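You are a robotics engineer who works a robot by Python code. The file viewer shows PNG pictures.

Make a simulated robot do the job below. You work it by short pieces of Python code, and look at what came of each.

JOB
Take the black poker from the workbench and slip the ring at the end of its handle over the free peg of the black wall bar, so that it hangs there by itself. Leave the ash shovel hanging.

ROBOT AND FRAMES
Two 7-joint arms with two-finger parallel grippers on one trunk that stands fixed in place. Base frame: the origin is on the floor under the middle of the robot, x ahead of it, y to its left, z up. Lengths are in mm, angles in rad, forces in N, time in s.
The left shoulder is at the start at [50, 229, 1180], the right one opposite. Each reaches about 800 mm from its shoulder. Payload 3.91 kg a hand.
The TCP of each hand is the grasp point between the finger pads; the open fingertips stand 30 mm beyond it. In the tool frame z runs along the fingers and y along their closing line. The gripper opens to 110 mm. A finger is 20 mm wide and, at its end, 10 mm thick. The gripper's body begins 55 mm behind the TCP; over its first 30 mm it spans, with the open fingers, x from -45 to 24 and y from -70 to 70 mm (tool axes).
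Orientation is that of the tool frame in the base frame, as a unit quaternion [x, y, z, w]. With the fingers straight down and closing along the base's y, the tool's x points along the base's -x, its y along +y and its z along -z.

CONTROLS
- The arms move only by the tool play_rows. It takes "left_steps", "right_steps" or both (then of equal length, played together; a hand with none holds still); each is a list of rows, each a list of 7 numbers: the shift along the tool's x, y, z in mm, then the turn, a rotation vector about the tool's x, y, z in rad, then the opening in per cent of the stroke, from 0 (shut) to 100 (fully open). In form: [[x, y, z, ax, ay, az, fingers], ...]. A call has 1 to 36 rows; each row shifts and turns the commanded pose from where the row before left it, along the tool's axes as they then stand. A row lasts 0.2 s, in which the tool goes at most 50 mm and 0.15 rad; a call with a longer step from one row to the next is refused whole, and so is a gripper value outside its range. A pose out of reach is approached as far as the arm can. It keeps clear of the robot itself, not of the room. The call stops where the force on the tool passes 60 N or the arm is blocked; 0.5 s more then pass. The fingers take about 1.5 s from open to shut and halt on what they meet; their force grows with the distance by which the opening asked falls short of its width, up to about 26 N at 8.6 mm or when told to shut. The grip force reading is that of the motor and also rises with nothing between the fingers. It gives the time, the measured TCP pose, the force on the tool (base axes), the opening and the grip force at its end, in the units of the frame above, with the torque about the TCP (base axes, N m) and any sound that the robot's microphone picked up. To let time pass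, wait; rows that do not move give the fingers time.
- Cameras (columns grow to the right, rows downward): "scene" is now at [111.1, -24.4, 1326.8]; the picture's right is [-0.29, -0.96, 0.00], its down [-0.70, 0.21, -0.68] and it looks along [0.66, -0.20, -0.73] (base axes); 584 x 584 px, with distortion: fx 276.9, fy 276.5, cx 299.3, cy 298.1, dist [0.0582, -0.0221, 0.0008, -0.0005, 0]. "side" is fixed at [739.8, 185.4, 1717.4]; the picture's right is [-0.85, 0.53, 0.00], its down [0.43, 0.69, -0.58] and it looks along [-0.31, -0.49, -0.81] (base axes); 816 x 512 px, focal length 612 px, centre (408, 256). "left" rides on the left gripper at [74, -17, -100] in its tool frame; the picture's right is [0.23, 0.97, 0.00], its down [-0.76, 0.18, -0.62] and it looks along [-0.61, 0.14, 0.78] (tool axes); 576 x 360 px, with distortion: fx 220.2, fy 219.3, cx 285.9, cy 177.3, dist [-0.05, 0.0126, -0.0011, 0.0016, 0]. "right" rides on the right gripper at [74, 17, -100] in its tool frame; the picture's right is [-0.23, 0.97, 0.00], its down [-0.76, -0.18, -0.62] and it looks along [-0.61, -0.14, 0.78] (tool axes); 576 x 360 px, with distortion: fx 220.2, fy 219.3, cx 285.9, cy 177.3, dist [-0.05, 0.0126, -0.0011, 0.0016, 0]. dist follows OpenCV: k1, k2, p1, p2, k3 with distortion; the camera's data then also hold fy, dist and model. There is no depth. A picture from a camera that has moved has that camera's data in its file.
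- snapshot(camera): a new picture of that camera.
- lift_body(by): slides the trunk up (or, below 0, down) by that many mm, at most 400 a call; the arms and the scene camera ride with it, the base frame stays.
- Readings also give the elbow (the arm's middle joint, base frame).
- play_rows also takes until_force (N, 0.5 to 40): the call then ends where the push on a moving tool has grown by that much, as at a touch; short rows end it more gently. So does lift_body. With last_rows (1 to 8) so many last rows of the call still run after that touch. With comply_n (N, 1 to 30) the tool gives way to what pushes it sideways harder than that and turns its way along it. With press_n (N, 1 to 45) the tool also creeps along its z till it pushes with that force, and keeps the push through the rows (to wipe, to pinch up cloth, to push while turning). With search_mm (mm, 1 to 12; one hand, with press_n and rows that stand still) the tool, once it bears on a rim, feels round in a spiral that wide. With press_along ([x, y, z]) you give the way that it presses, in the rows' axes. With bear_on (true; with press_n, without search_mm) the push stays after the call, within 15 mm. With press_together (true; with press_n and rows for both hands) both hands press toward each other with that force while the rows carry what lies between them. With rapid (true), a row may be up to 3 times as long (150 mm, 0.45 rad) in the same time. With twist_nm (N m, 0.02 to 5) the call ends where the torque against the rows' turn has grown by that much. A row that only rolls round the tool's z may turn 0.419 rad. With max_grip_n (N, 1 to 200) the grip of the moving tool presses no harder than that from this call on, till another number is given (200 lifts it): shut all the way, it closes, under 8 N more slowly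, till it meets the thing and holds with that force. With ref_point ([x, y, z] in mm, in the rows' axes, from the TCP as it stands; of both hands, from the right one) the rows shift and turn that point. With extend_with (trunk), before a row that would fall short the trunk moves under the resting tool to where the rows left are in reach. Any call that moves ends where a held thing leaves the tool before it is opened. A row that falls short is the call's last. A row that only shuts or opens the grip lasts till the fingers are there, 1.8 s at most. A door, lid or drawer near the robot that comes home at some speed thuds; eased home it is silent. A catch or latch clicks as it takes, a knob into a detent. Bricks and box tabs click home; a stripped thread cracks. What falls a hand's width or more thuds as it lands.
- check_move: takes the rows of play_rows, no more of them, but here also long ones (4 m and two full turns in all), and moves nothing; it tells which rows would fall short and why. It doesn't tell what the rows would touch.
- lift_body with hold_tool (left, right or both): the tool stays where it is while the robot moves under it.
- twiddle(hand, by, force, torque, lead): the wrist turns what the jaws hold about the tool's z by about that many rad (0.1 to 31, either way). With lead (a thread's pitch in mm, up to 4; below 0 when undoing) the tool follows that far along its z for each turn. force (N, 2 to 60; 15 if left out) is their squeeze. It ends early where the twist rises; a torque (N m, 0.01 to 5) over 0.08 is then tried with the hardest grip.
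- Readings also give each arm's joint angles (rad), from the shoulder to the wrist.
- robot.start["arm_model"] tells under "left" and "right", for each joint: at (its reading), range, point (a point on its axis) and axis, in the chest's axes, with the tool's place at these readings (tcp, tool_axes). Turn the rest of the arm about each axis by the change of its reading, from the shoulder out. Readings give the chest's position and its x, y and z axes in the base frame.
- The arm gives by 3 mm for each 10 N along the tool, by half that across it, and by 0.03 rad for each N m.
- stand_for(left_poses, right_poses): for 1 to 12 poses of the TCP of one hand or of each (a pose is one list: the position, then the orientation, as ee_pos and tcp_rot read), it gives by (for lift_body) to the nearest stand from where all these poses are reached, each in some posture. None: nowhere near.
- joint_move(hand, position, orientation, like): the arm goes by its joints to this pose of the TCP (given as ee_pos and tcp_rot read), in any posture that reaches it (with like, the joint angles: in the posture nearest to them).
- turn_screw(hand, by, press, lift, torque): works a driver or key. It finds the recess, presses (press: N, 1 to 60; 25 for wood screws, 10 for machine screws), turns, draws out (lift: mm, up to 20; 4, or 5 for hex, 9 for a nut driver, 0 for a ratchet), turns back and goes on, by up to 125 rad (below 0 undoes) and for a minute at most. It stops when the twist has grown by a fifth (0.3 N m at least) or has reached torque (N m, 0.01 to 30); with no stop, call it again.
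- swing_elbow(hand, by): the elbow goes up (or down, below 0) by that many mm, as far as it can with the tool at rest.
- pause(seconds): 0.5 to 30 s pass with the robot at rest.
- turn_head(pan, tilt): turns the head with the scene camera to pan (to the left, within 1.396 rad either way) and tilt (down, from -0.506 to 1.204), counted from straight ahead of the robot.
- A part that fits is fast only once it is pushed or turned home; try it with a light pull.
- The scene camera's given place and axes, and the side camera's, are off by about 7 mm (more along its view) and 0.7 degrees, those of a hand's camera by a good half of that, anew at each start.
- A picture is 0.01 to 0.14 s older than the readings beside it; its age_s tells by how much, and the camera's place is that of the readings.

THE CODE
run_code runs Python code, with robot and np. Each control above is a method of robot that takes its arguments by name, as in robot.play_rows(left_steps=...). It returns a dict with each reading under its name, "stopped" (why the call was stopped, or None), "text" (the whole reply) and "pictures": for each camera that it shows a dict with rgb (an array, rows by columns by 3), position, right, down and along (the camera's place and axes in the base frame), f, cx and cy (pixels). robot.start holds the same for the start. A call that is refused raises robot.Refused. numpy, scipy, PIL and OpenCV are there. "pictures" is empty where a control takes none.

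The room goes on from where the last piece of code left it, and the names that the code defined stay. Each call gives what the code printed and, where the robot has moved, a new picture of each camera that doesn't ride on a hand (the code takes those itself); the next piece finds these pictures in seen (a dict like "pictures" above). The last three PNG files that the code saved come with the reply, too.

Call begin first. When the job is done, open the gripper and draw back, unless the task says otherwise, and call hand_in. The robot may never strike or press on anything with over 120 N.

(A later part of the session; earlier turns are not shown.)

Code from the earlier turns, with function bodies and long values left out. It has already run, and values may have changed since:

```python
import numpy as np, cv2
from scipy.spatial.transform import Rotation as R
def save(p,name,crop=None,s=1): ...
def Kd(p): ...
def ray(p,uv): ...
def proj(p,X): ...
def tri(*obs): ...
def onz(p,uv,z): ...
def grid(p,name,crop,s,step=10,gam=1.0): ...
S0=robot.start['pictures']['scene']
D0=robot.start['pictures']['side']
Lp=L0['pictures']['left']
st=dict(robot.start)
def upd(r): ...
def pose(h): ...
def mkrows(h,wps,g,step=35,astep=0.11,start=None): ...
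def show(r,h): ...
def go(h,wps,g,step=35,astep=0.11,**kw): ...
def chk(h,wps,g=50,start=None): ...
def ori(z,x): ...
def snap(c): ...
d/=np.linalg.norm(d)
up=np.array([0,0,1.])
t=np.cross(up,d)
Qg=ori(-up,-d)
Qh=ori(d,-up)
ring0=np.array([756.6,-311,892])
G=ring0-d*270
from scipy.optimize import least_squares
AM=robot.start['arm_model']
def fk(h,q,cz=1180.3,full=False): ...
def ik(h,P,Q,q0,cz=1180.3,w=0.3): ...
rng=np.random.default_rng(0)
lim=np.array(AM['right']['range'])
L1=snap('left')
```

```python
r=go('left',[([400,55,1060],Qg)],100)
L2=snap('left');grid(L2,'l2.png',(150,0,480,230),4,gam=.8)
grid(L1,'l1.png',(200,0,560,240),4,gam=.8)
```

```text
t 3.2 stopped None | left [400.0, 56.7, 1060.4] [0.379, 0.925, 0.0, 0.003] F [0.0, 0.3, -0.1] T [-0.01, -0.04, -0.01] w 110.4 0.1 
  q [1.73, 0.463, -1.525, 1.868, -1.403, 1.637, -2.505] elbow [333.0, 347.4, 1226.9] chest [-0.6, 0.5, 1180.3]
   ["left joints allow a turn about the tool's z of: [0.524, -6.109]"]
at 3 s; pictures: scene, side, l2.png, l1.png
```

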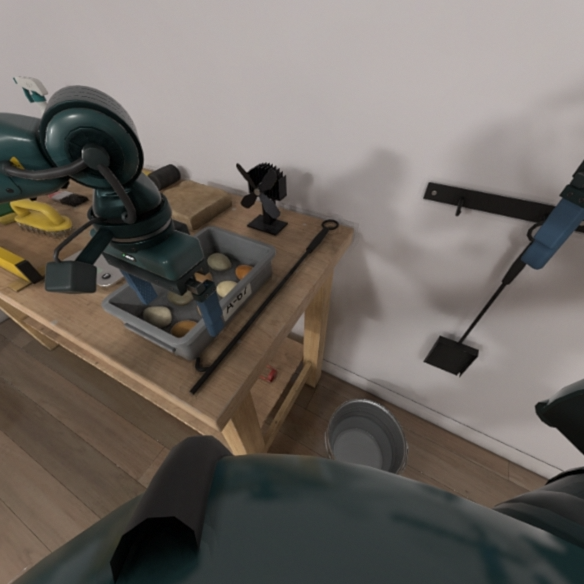

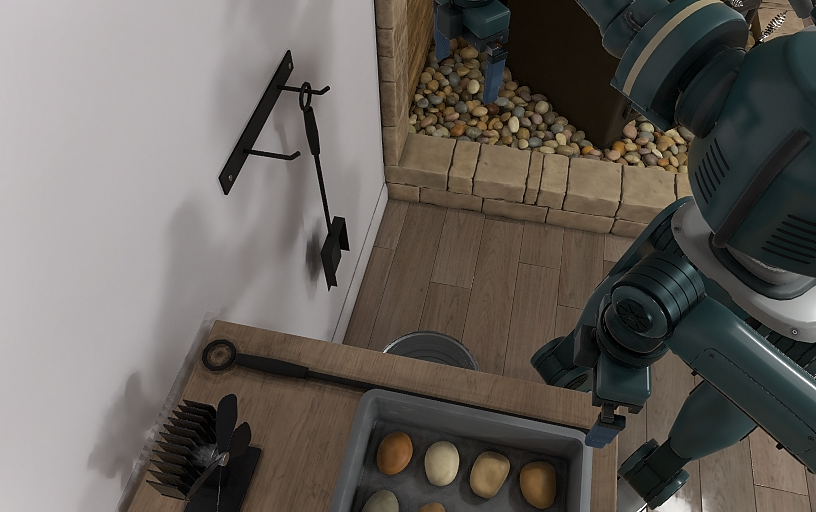

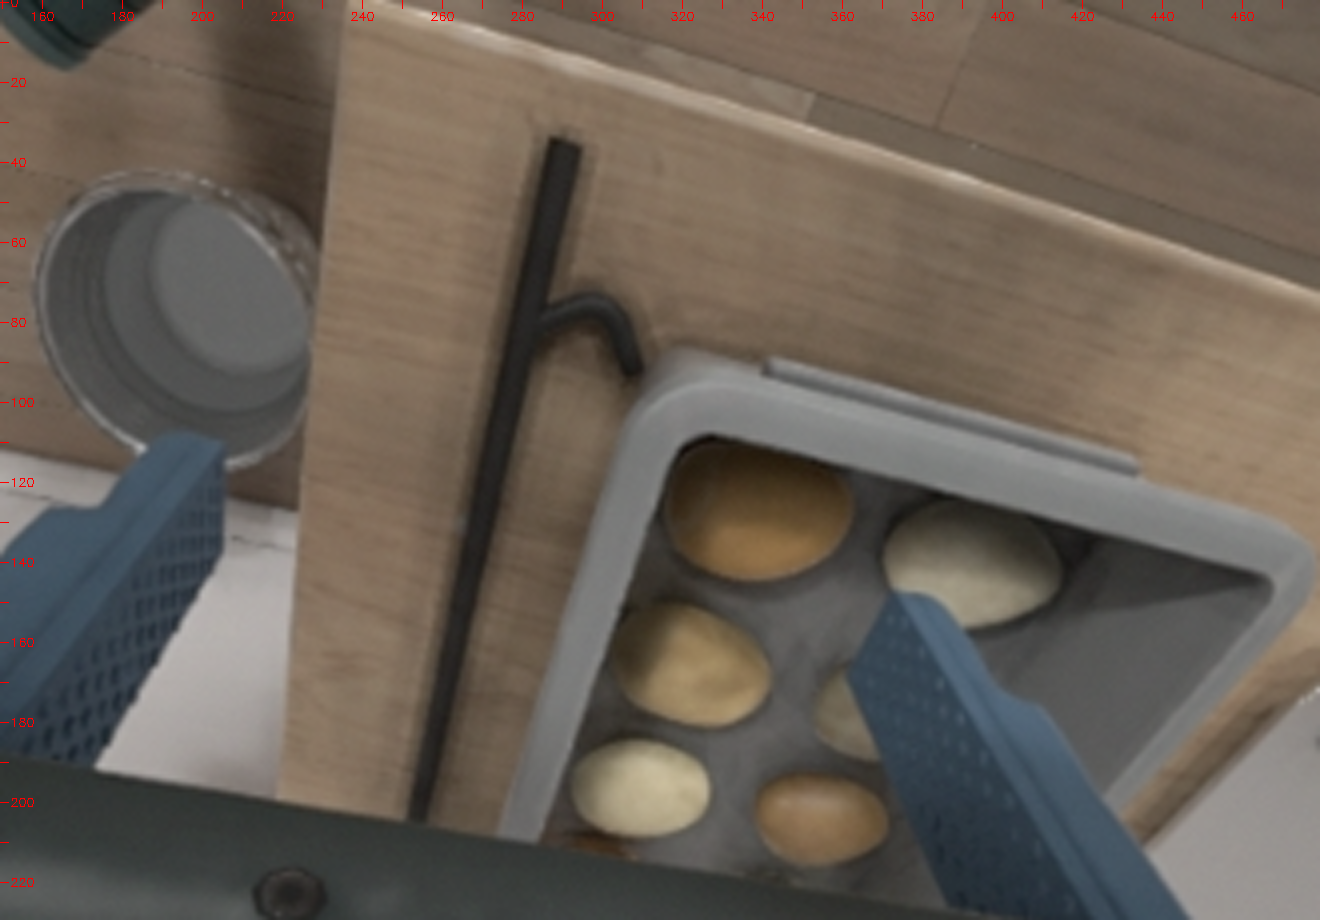

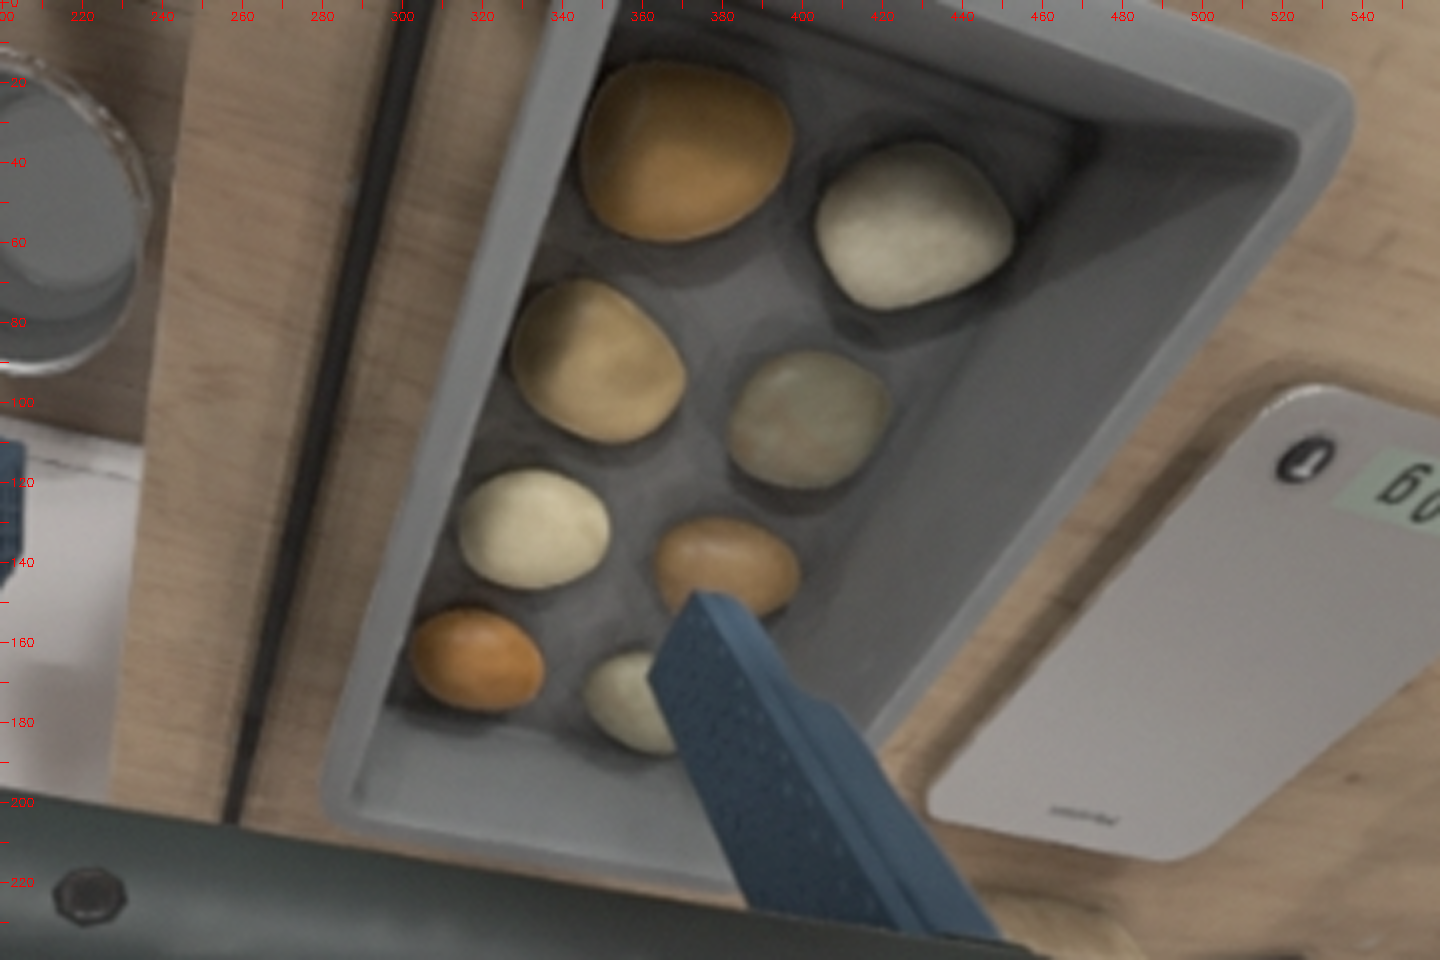

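```python
def loc(X):
    X=np.array(X[0] if isinstance(X,tuple) else X,float)
    return np.array([(X-ring0)@d,(X-ring0)@t,X[2]]).round(1)
X=tri((L2,(290.7,35)),(Lp,(347,81.5)),(D0,(606.5,436)),(S0,(191.5,392.5)));print('tip',X,loc(X))
X=tri((L2,(307.5,92.5)),(S0,(198,357.5)));print('hooktip',X,loc(X))
X=tri((L1,(288,201)),(D0,(374,398)),(S0,(268,251)));print('tray inner far corner',X,loc(X))
X=tri((L1,(523,34)),(L2,(467,145)));print('tray inner near-left corner',X,loc(X))
X=tri((L2,(322,110)),(D0,(583,438)));print('tray inner near corner',X,loc(X))
for p,uvs in [(L1,[(302,0),(280,103),(257.5,204)]),(L2,[(290.7,35),(270,125),(254,203)])]:
    for uv in uvs: print('rod',loc(onz(p,uv,889)))
for z in (945,955):
    print(z,[loc(onz(L1,uv,z)) for uv in [(336,0),(307,105),(281,190)]],[loc(onz(L2,uv,z)) for uv in [(306,107),(274,206)]])
r=go('left',[([330,230,1230],Qg)],100)
```

```text
tip (array([355.7,  85.3, 889.5]), [2.9, 2.1, 2.3, 2.8]) [-563.7    1.1  889.5]
hooktip (array([422. ,  73.7, 882.9]), [1.5, 1.5]) [-508.3   39.4  882.9]
tray inner far corner (array([ 607.3, -104.3,  954.8]), [3.3, 4.0, 6.1]) [-251.4   42.5  954.8]
tray inner near-left corner (array([536.6, 200.7, 957.7]), [0.6, 0.6]) [-515.8  210.3  957.7]
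tray inner near corner (array([416.5,  82. , 968.4]), [1.4, 1.4]) [-518.1   41.4  968.4]
rod [-492.5    2.3  889. ]
rod [-372.     3.4  889. ]
rod [-161.6    2.2  889. ]
rod [-562.4    3.8  889. ]
rod [-455.9    2.   889. ]
rod [-304.1    1.9  889. ]
945 [array([-497.9,   29.8,  945. ]), array([-396.8,   31.7,  945. ]), array([-258.6,   30.5,  945. ])] [array([-510.4,   31.6,  945. ]), array([-362.8,   28.4,  945. ])]
955 [array([-497.3,   28. ,  955. ]), array([-400.2,   30.1,  955. ]), array([-267.5,   28.8,  955. ])] [array([-513.8,   29.9,  955. ]), array([-373.2,   26.8,  955. ])]
t 5.3 stopped None | left [330.0, 231.6, 1231.3] [0.38, 0.925, -0.001, 0.002] F [0.7, -0.1, 0.3] T [-0.05, -0.01, 0.0] w 110.4 0.1 
  q [2.103, 0.958, -1.349, 1.97, -0.983, 2.018, -2.735] elbow [216.5, 474.8, 1284.6] chest [1.5, -1.3, 1179.9]
   ["left joints allow a turn about the tool's z of: [0.175, -6.109]"]
at 5 s; pictures: scene, side
```

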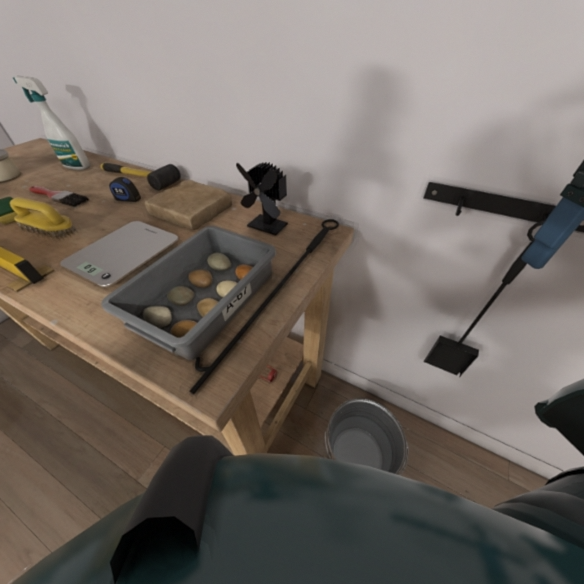

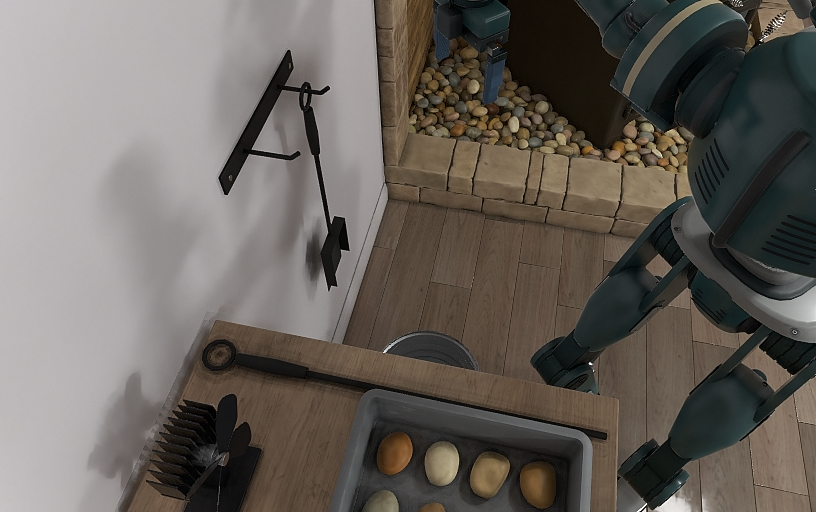

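```python
n=-d.copy();wall0=np.array([583.5,-553.9,0])
def walld(X): return (np.array(X)-wall0)@n
q0=np.array(st['right_joint angles'])
for P in ([400,-330,1100],[450,-280,1080]):
    q1,e=ik('right',np.array(P),Qg,np.array([1.5,.7,-1.5,1.6,1.56,-1.63,1.59]),1180)
    print(P,q1,e)
    for a in np.linspace(0,1,11):
        p,r_,pts=fk('right',q0+(q1-q0)*a,1180,True)
        tip=p+r_.apply([0,0,30]);cam=p+r_.apply([74,17,-100])
        print(round(a,1),tip.round(),'wall',walld(tip).round(),walld(cam).round(),'elbow',pts[3].round())
```

```text
[400, -330, 1100] [ 1.69  1.2  -1.35  1.93  1.73 -1.87  1.53] 0.0002769773826428024
0.0 [ 270. -400. 1130.] wall 331.0 396.0 elbow [  37. -537. 1219.]
0.1 [ 306. -299. 1149.] wall 376.0 415.0 elbow [  47. -539. 1207.]
0.2 [ 335. -223. 1219.] wall 409.0 409.0 elbow [  59. -539. 1196.]
0.3 [ 372. -197. 1308.] wall 401.0 357.0 elbow [  72. -539. 1187.]
0.4 [ 425. -221. 1378.] wall 347.0 274.0 elbow [  87. -537. 1181.]
0.5 [ 491. -270. 1398.] wall 265.0 205.0 elbow [ 102. -535. 1178.]
0.6 [ 551. -318. 1358.] wall 189.0 185.0 elbow [ 118. -532. 1177.]
0.7 [ 581. -342. 1272.] wall 151.0 219.0 elbow [ 134. -528. 1178.]
0.8 [ 561. -342. 1174.] wall 164.0 277.0 elbow [ 149. -523. 1183.]
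0.9 [ 494. -332. 1098.] wall 219.0 329.0 elbow [ 164. -518. 1190.]
1.0 [ 400. -330. 1070.] wall 288.0 362.0 elbow [ 178. -511. 1200.]
[450, -280, 1080] [ 1.66  0.99 -1.4   1.79  1.67 -1.8   1.59] 0.0001681756568210917
0.0 [ 270. -400. 1130.] wall 331.0 396.0 elbow [  37. -537. 1219.]
0.1 [ 310. -298. 1147.] wall 374.0 411.0 elbow [  52. -539. 1202.]
0.2 [ 343. -223. 1215.] wall 404.0 399.0 elbow [  70. -539. 1188.]
0.3 [ 384. -196. 1303.] wall 393.0 342.0 elbow [  90. -537. 1177.]
0.4 [ 444. -215. 1369.] wall 337.0 257.0 elbow [ 111. -534. 1170.]
0.5 [ 517. -256. 1384.] wall 256.0 190.0 elbow [ 133. -528. 1166.]
0.6 [ 584. -291. 1340.] wall 184.0 176.0 elbow [ 155. -521. 1165.]
0.7 [ 619. -303. 1253.] wall 151.0 215.0 elbow [ 177. -512. 1169.]
0.8 [ 604. -294. 1154.] wall 168.0 275.0 elbow [ 198. -502. 1176.]
0.9 [ 540. -281. 1078.] wall 222.0 328.0 elbow [ 217. -491. 1186.]
1.0 [ 450. -280. 1050.] wall 287.0 361.0 elbow [ 235. -478. 1199.]
at 5 s; pictures: none, as the robot has not moved
```

```python
P=np.array([430,-280,1110.])
q1,e=ik('right',P,Qg,np.array([1.7,1.0,-1.5,1.8,1.7,-1.7,1.59]),1180);print(q1,e,walld(P))
try:
    r=upd(robot.joint_move(hand='right',position=P.tolist(),orientation=Qg.as_quat().tolist(),like=q1.tolist()));show(r,'right')
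except robot.Refused as ex: print('refused',ex)
```

```text
[ 1.79  1.02 -1.46  1.84  1.76 -1.82  1.62] 6.214586981437821e-05 301.5467117839666
t 10.9 stopped None | right [429.5, -279.9, 1110.8] [0.379, 0.925, -0.001, 0.0] F [0.9, 0.0, -0.1] T [0.03, 0.02, -0.01] w 109.8 0.1 
  q [1.742, 1.021, -1.403, 1.838, 1.747, -1.85, 1.627] elbow [224.3, -482.7, 1215.7] chest [1.0, 0.3, 1180.6]
at 11 s; pictures: scene, side
```

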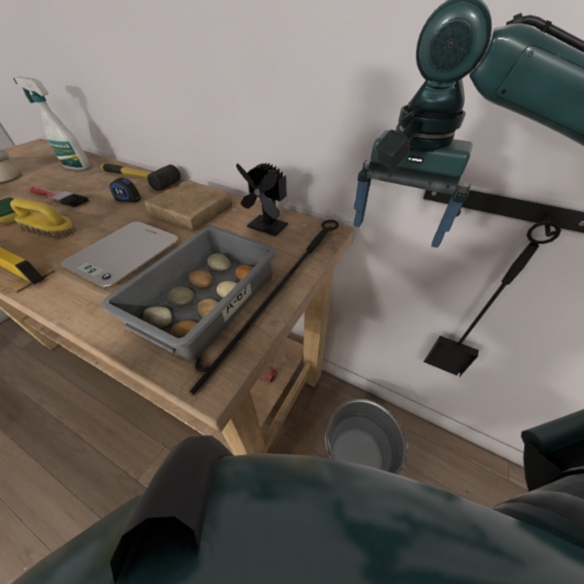

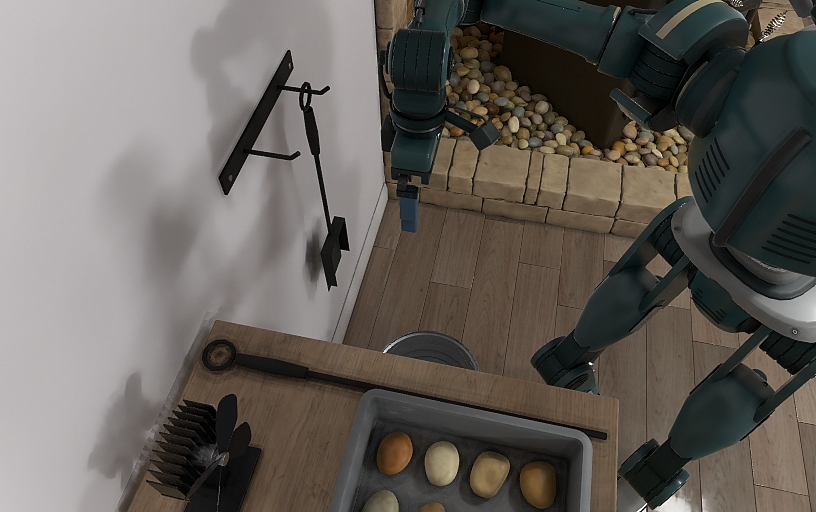

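```python
def W(s,tt,z): 
    X=ring0+d*s+t*tt;X[2]=z;return X
for nm,X in [('base',[583.5,-553.9,1017.9]),('bend',[527.5,-497.1,1019.6]),('tip',[516.9,-485.4,1033.6]),('shovel',[435.4,-630.7,866.9]),('tcp',pose('right')[0]),('benchcorner',[738.7,-378.6,877]),('benchcorner',[299.3,52.7,882])]: print(nm,loc(X))
def pitch(a): return R.from_rotvec(-t*a)*Qg
print((pitch(np.pi/2).inv()*Qh).magnitude())
path=[(W(-210,0,1050),Qg),(W(-210,0,912),Qg),(W(-210,0,1050),Qg),(W(-210,-290,1000),Qg),(W(-210,-290,850),Qh),(W(-120,-290,820),Qh),(W(-20,-290,800),Qh)]
chk('right',path)
path=[(W(-290,0,1050),Qg),(W(-290,0,912),Qg),(W(-290,0,1050),Qg),(W(-250,-290,1000),Qg),(W(-210,-290,800),Qh),(W(-120,-290,740),Qh),(W(-20,-290,720),Qh)]
chk('right',path)
R1=snap('right');save(R1,'r.png',s=2)
```

```text
base [  47.1 -294.5 1017.9]
bend [ -32.7 -293.3 1019.6]
tip [ -48.4 -292.4 1033.6]
shovel [  -4.6 -453.2  866.9]
tcp [-254.9 -207.3 1110.8]
benchcorner [ 34.7 -60.7 877. ]
benchcorner [-581.   -61.7  882. ]
1.6653345369377348e-16
19 every row is in reach
20 every row is in reach
at 11 s; pictures: scene, side, r.png
```

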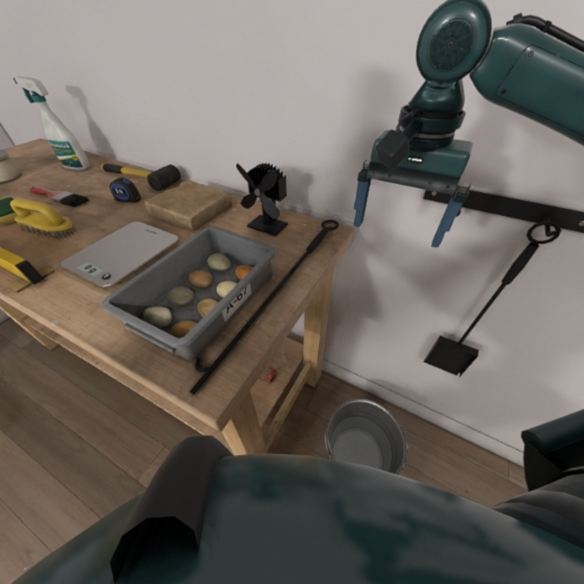

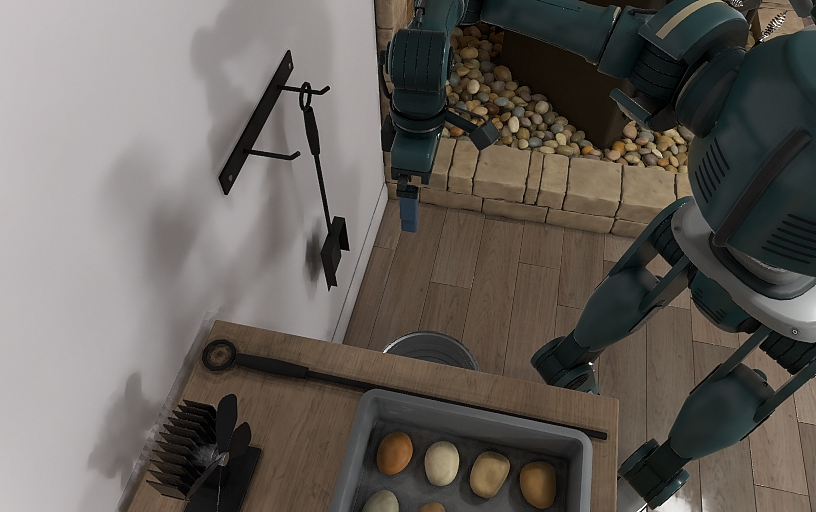

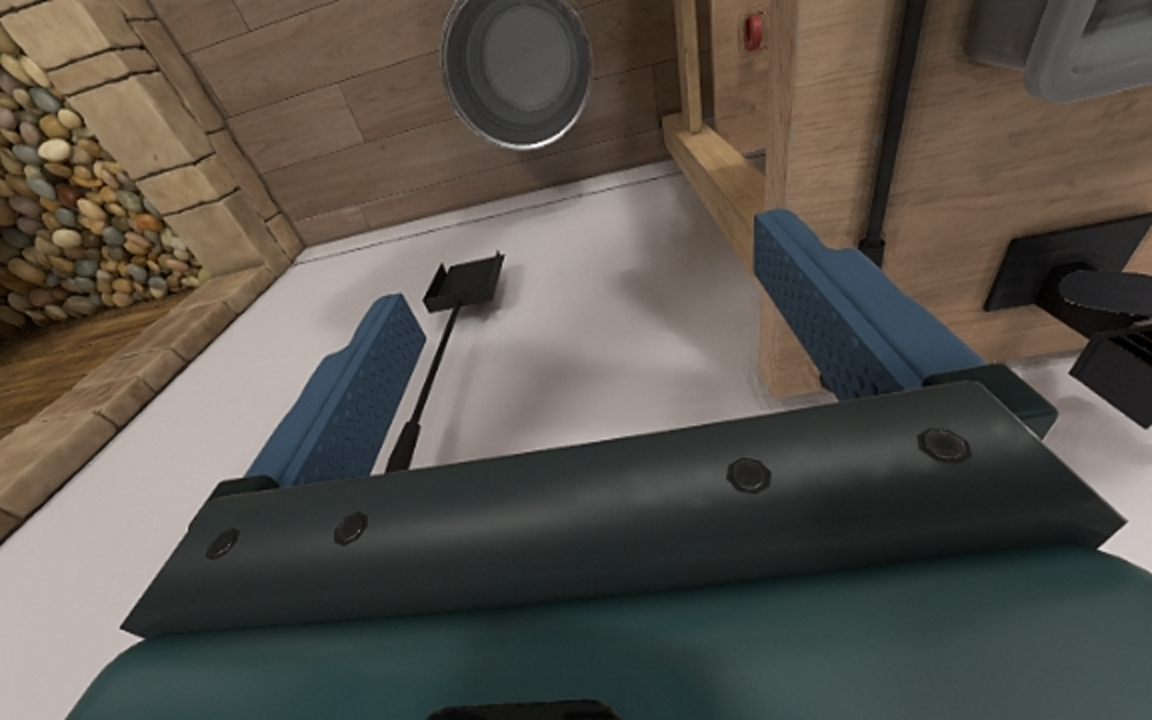

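```python
r=go('right',[(W(-190,-220,1030),pitch(0.85))],100)
R2=snap('right')
r=go('right',[(W(-190,-370,1030),pitch(0.85))],100)
R3=snap('right')
for p,nm in ((R2,'a.png'),(R3,'b.png')):
    u=proj(p,[[527.5,-497.1,1019.6]])[0];print(u)
    c=np.clip(u.astype(int),[90,70],[486,290])
    grid(p,nm,(c[0]-90,c[1]-70,c[0]+90,c[1]+70),6,gam=.6)
```

```text
t 12.8 stopped None | right [466.7, -333.3, 1029.7] [0.346, 0.842, -0.157, 0.383] F [0.4, 0.5, 0.4] T [0.01, 0.01, -0.01] w 109.8 0.1 
  q [1.583, 1.077, -1.681, 2.187, 0.707, -1.752, 1.852] elbow [217.0, -492.0, 1180.0] chest [1.3, 0.4, 1180.6]
   ["right joints allow a turn about the tool's z of: [1.222, -5.061]"]
t 14.3 stopped None | right [360.3, -441.6, 1029.9] [0.345, 0.845, -0.154, 0.379] F [-0.1, -0.3, 0.3] T [-0.02, -0.02, 0.02] w 109.8 0.1 
  q [1.571, 1.691, -1.676, 2.47, 0.646, -1.517, 1.611] elbow [30.8, -539.7, 1179.5] chest [0.5, -0.7, 1179.5]
   ["right joints allow a turn about the tool's z of: [1.396, -4.538]"]
[249.56 182.09]
[364.5  160.38]
at 14 s; pictures: scene, side, a.png, b.png
```

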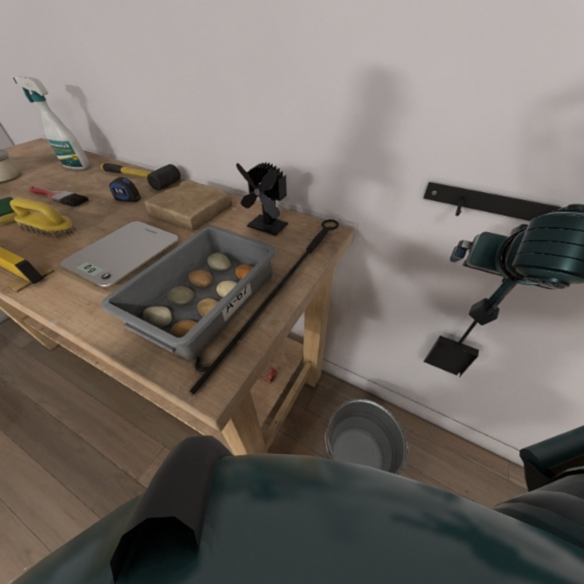

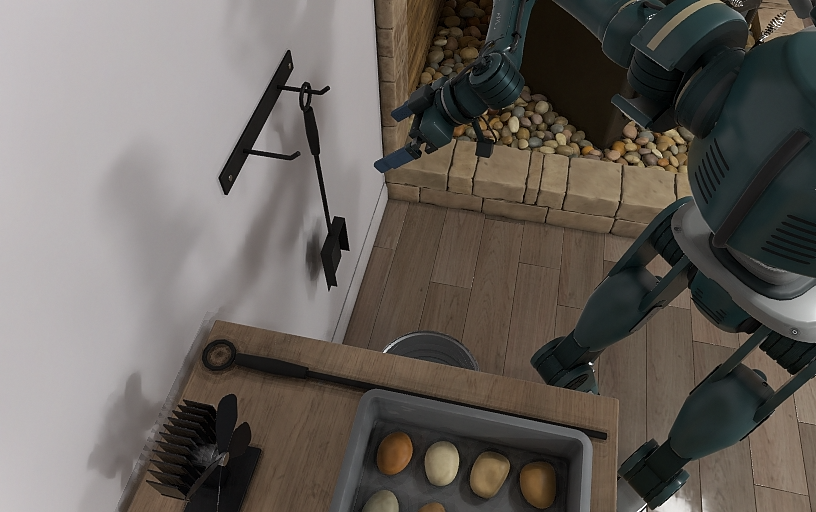

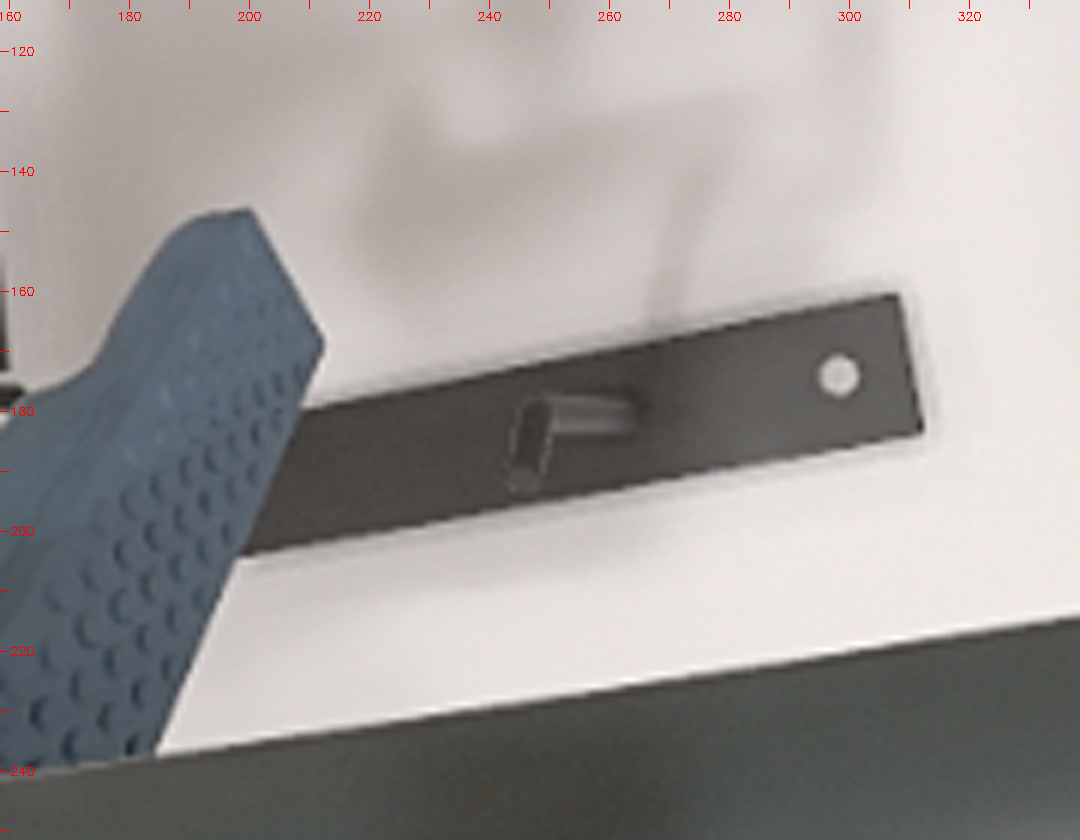

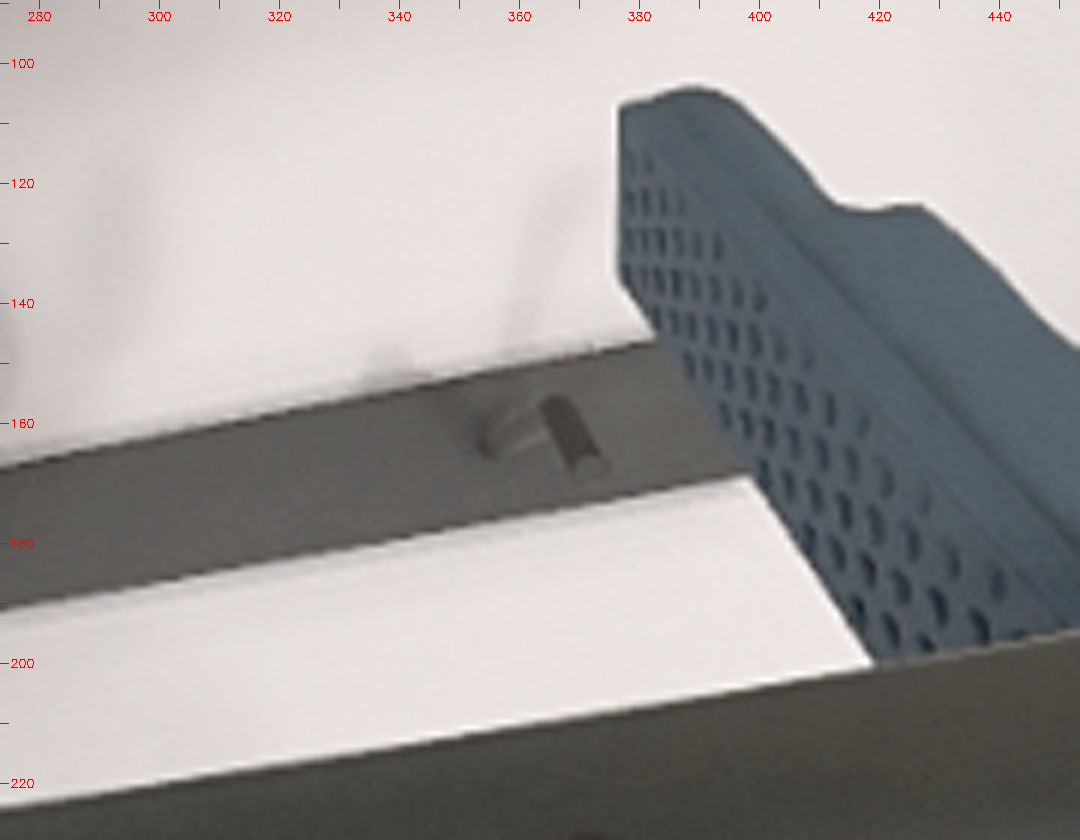

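```python
for nm,a,b,c in [('tip',(245.7,191.7),(372,167),(298.5,152.5)),('bend',(247.7,180.7),(365.8,158.3),(290.5,157.5)),('base',(263,180.5),(355.5,163),(243.5,150))]:
    X=tri((R2,a),(R3,b));Y=tri((R2,a),(R3,b),(D0,c));print(nm,X,loc(X),Y,loc(Y))
r=go('right',[(W(-230,-230,1060),Qg),(W(-205,0,1040),Qg)],30)
R4=snap('right');grid(R4,'a.png',(140,0,460,240),4,gam=.8)
```

```text
tip (array([ 510.5, -478.6, 1031.3]), [0.7, 0.7]) [ -57.8 -292.1 1031.3] (array([ 516.1, -486.9, 1032.6]), [1.6, 4.8, 4.4]) [ -48.  -294.1 1032.6]
bend (array([ 522.3, -491.5, 1017.9]), [0.1, 0.1]) [ -40.3 -293.  1017.9] (array([ 527. , -498.4, 1018.6]), [1.7, 3.6, 3.7]) [ -32.1 -294.6 1018.6]
base (array([ 577.4, -545.1, 1015.9]), [0.4, 0.4]) [  36.5 -292.5 1015.9] (array([ 583.8, -554.2, 1016.9]), [1.5, 4.5, 4.8]) [  47.5 -294.5 1016.9]
t 17.7 stopped None | right [614.1, -169.0, 1040.5] [0.378, 0.926, -0.002, 0.0] F [0.2, -0.9, 0.5] T [-0.01, 0.02, 0.02] w 33.1 0.0 
  q [1.66, 0.318, -1.58, 0.866, 1.623, -1.646, 1.326] elbow [350.5, -306.8, 1207.5] chest [0.2, -0.7, 1182.5]
   ["right joints allow a turn about the tool's z of: [1.571, -4.189]"]
at 18 s; pictures: scene, side, a.png
```

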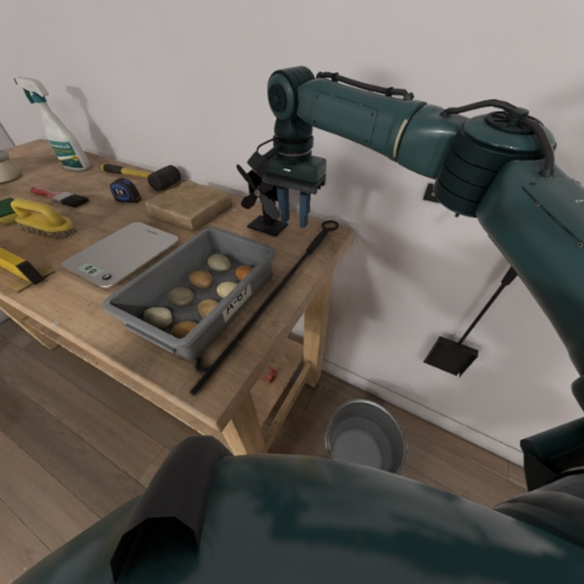

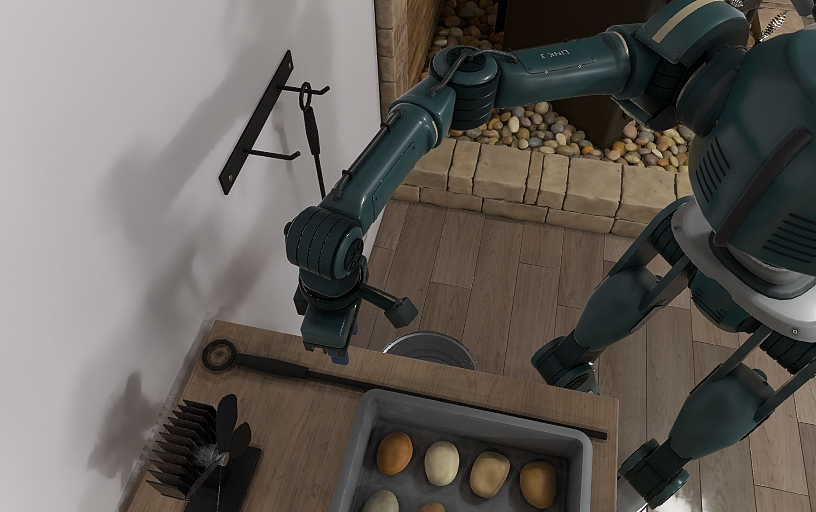

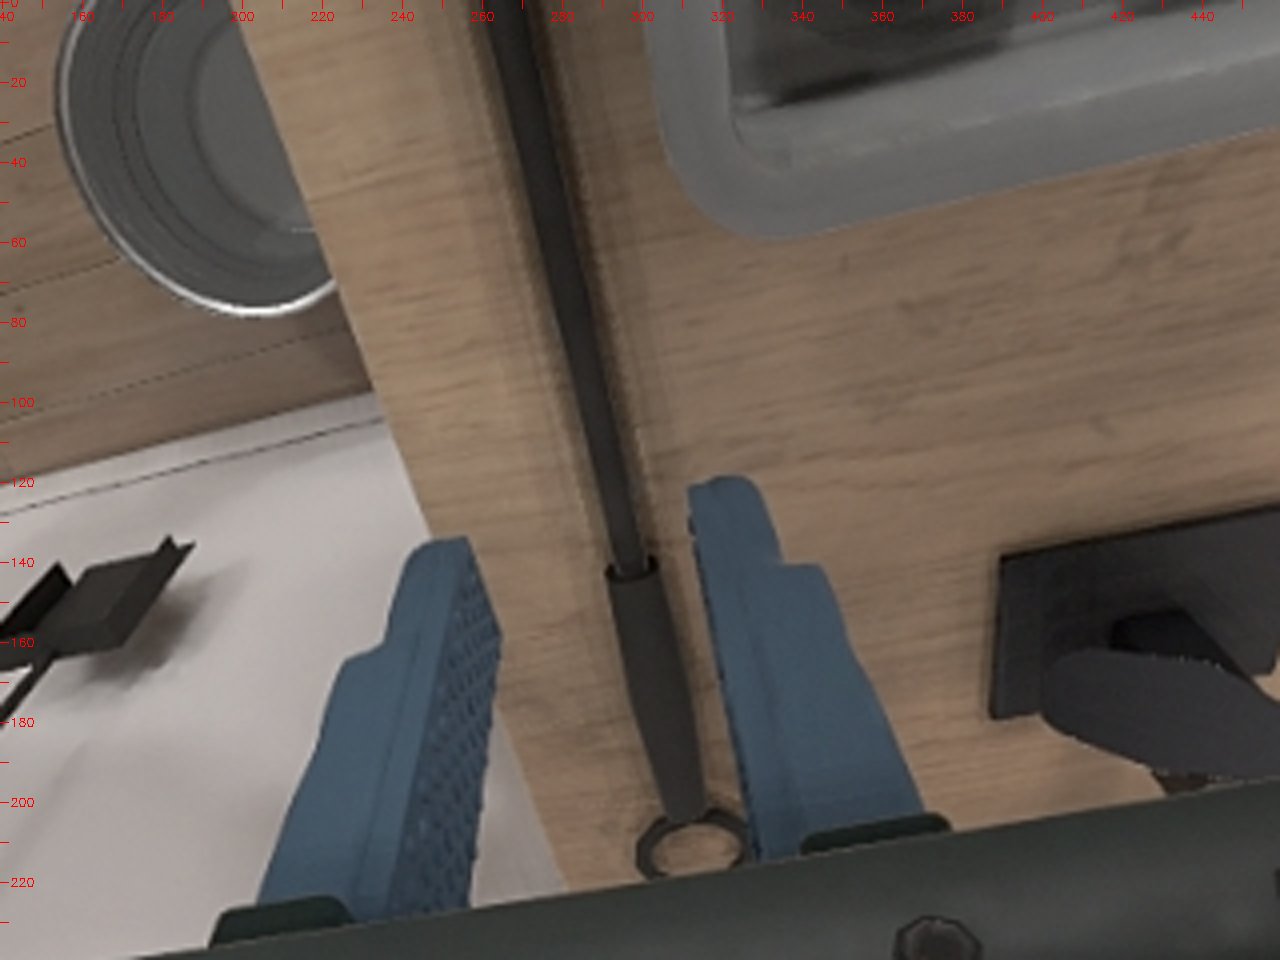

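```python
p,r_=pose('right');print('tcp',loc(p))
print(proj(R4,[p+r_.apply([x,y,30]) for y in(-16.5,16.5) for x in (10,-10)]))
for uv in [(266,0),(282.5,70),(297,141),(310.5,203),(312.5,212)]: print(uv,loc(onz(R4,uv,890)))
print('rod width',loc(onz(R4,(260.5,0),890)),loc(onz(R4,(272,0),890)))
print('ring',loc(onz(R4,(298.5,214),891)),loc(onz(R4,(302.5,213.5),891)),loc(onz(R4,(322.5,211),891)))
for uv in [(300.5,5),(335,59),(400,45)]: print('tray',loc(onz(R4,uv,957)))
X=tri((R4,(297,141.5)),(R1,(436.5,122)),(D0,(307,372.5)));print(X,loc(X))
X=tri((R4,(297,141.5)),(R1,(436.5,122)));print(X,loc(X))
X=tri((R4,(389.7,138.5)),(R1,(505,119)));print('fan base',X,loc(X))
```

```text
tcp [-201.2    1.2 1040.5]
[[257.52 137.96]
 [266.01 162.05]
 [306.54 127.49]
 [311.49 153.14]]
(266, 0) [-284.4    1.9  890. ]
(282.5, 70) [-223.1    2.5  890. ]
(297, 141) [-135.8    0.6  890. ]
(310.5, 203) [-19.7  -0.3 890. ]
(312.5, 212) [  2.2  -0.4 890. ]
rod width [-285.6   -2.9  890. ] [-283.1    7.2  890. ]
ring [  0.7 -24.  891. ] [  1.  -17.3 891. ] [  2.4  16.2 891. ]
tray [-274.1   28.3  957. ]
tray [-235.9   47.4  957. ]
tray [-235.1   95.   957. ]
(array([ 658.6, -213.2,  898.9]), [1.4, 1.1, 2.4]) [-138.4    0.9  898.9]
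(array([ 657.8, -212. ,  899.1]), [0.2, 0.2]) [-139.9    1.2  899.1]
fan base (array([ 761.3, -147.9,  885.1]), [1.1, 1.1]) [-111.1  119.5  885.1]
at 18 s; pictures: none, as the robot has not moved
```

```python
r=go('right',[(W(-208,1.5,960),Qg)],30,step=20,until_force=6)
print(loc(pose('right')[0]))
R5=snap('right');grid(R5,'a.png',(140,0,460,240),4,gam=.8)
for uv in [(300,0)]: pass
print(proj(R5,[W(s,1.5,890) for s in (-280,-208,-138)]))
```

```text
t 21.3 stopped None | right [609.8, -163.3, 955.9] [0.378, 0.926, -0.002, 0.001] F [0.3, -0.5, -0.2] T [0.01, 0.0, 0.02] w 33.1 0.1 
  q [1.515, 0.33, -1.59, 0.913, 1.548, -1.511, 1.361] elbow [349.0, -315.1, 1163.8] chest [0.4, -0.5, 1182.3]
   ["right joints allow a turn about the tool's z of: [1.571, -4.363]"]
[-208.2    2.3  955.9]
[[258.5   19.49]
 [284.99 123.56]
 [301.09 186.87]]
at 21 s; pictures: scene, side, a.png
```

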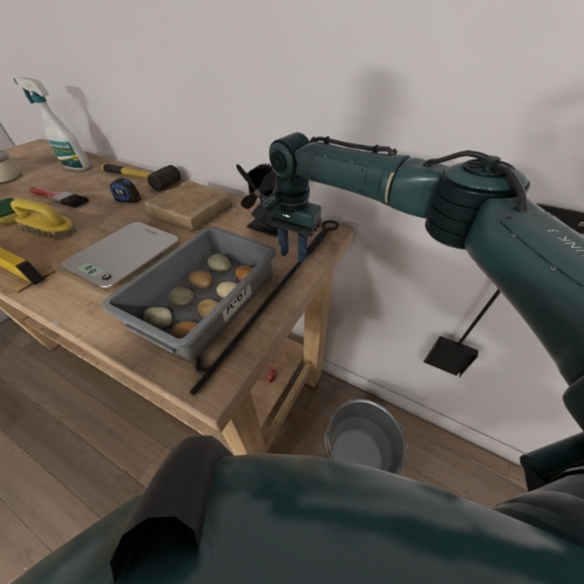

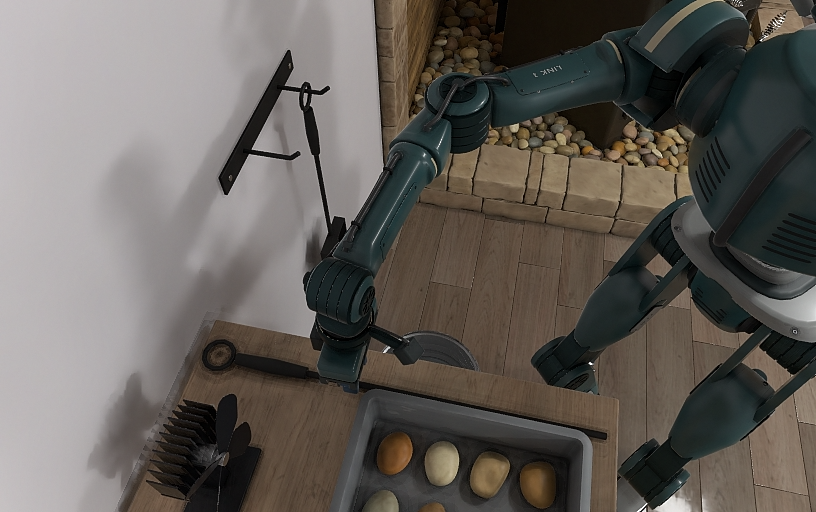

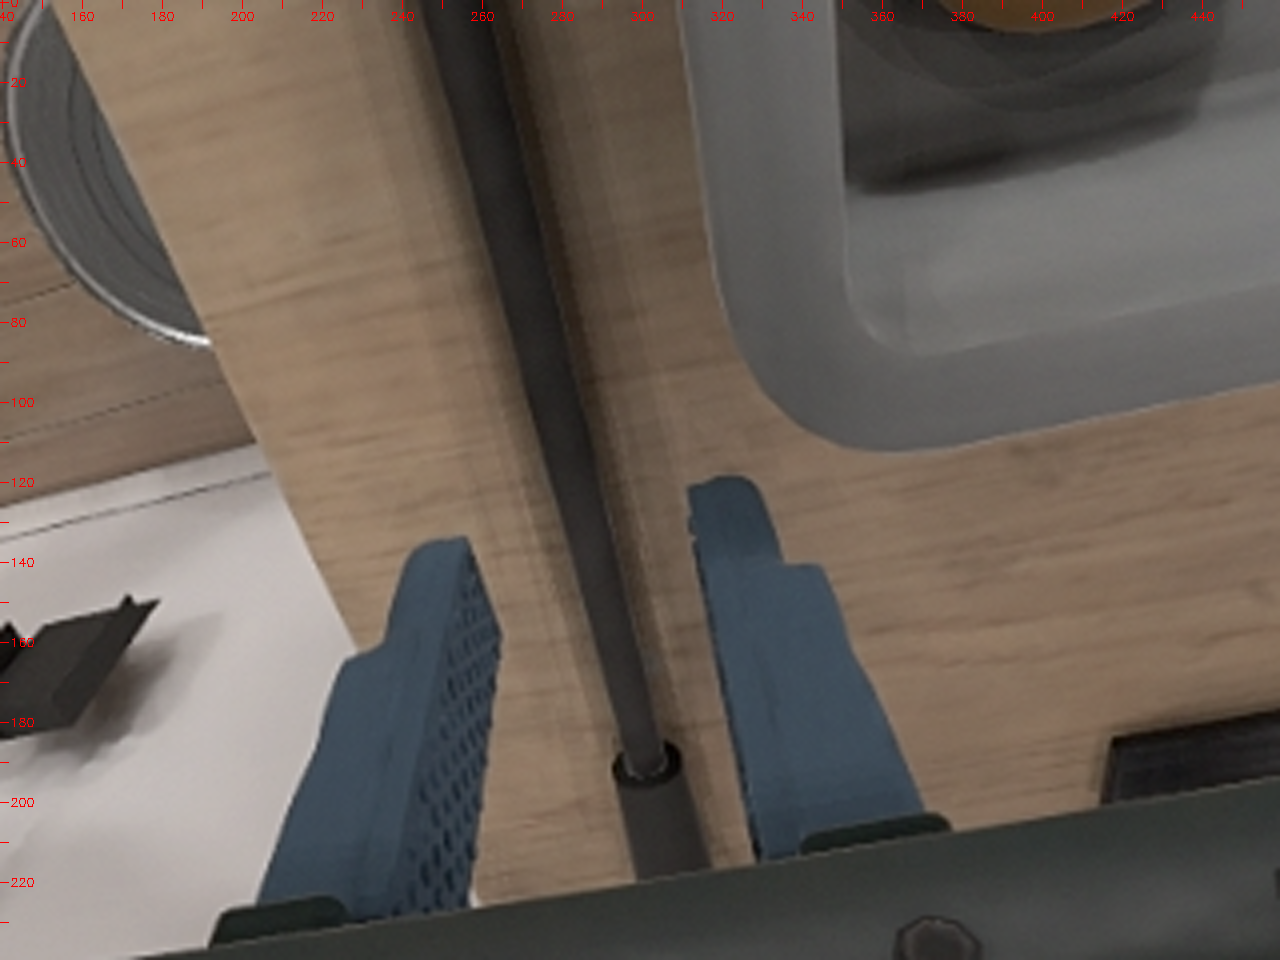

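```python
r=go('right',[(W(-208,1.5,925),Qg)],30,step=10,until_force=5)
print(loc(pose('right')[0]))
if not r['stopped']:
    r=go('right',[(W(-208,1.5,903),Qg)],30,step=2,until_force=4)
    print(loc(pose('right')[0]))
R6=snap('right');grid(R6,'a.png',(140,0,460,240),4,gam=.8)
```

```text
t 22.9 stopped None | right [607.3, -163.4, 927.1] [0.381, 0.925, 0.002, 0.001] F [1.1, 0.3, 0.1] T [0.01, -0.01, 0.01] w 33.1 0.1 
  q [1.464, 0.332, -1.614, 0.911, 1.539, -1.445, 1.365] elbow [347.2, -309.9, 1153.4] chest [-0.1, 1.0, 1187.7]
   ["right joints allow a turn about the tool's z of: [1.571, -4.363]"]
[-209.9    0.4  927.1]
t 25.8 stopped stopped in row 12 (right hand): the force on the tool changed by as much as was asked; the commanded pose now lies on the row's line, as far along as the tool got | right [609.0, -162.5, 910.3] [0.381, 0.925, 0.001, 0.001] F [-0.2, -0.5, 0.3] T [-0.03, 0.02, -0.02] w 33.1 0.8 
  q [1.433, 0.312, -1.613, 0.874, 1.524, -1.421, 1.349] elbow [350.3, -305.3, 1145.7] chest [-0.3, 1.0, 1187.6]
   ["right joints allow a turn about the tool's z of: [1.571, -4.189]", "stopped in row 12 (right hand): the force on the tool changed by as much as was asked; the commanded pose now lies on the row's line, as far along as the tool got"]
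[-209.4    2.3  910.3]
at 26 s; pictures: scene, side, a.png
```

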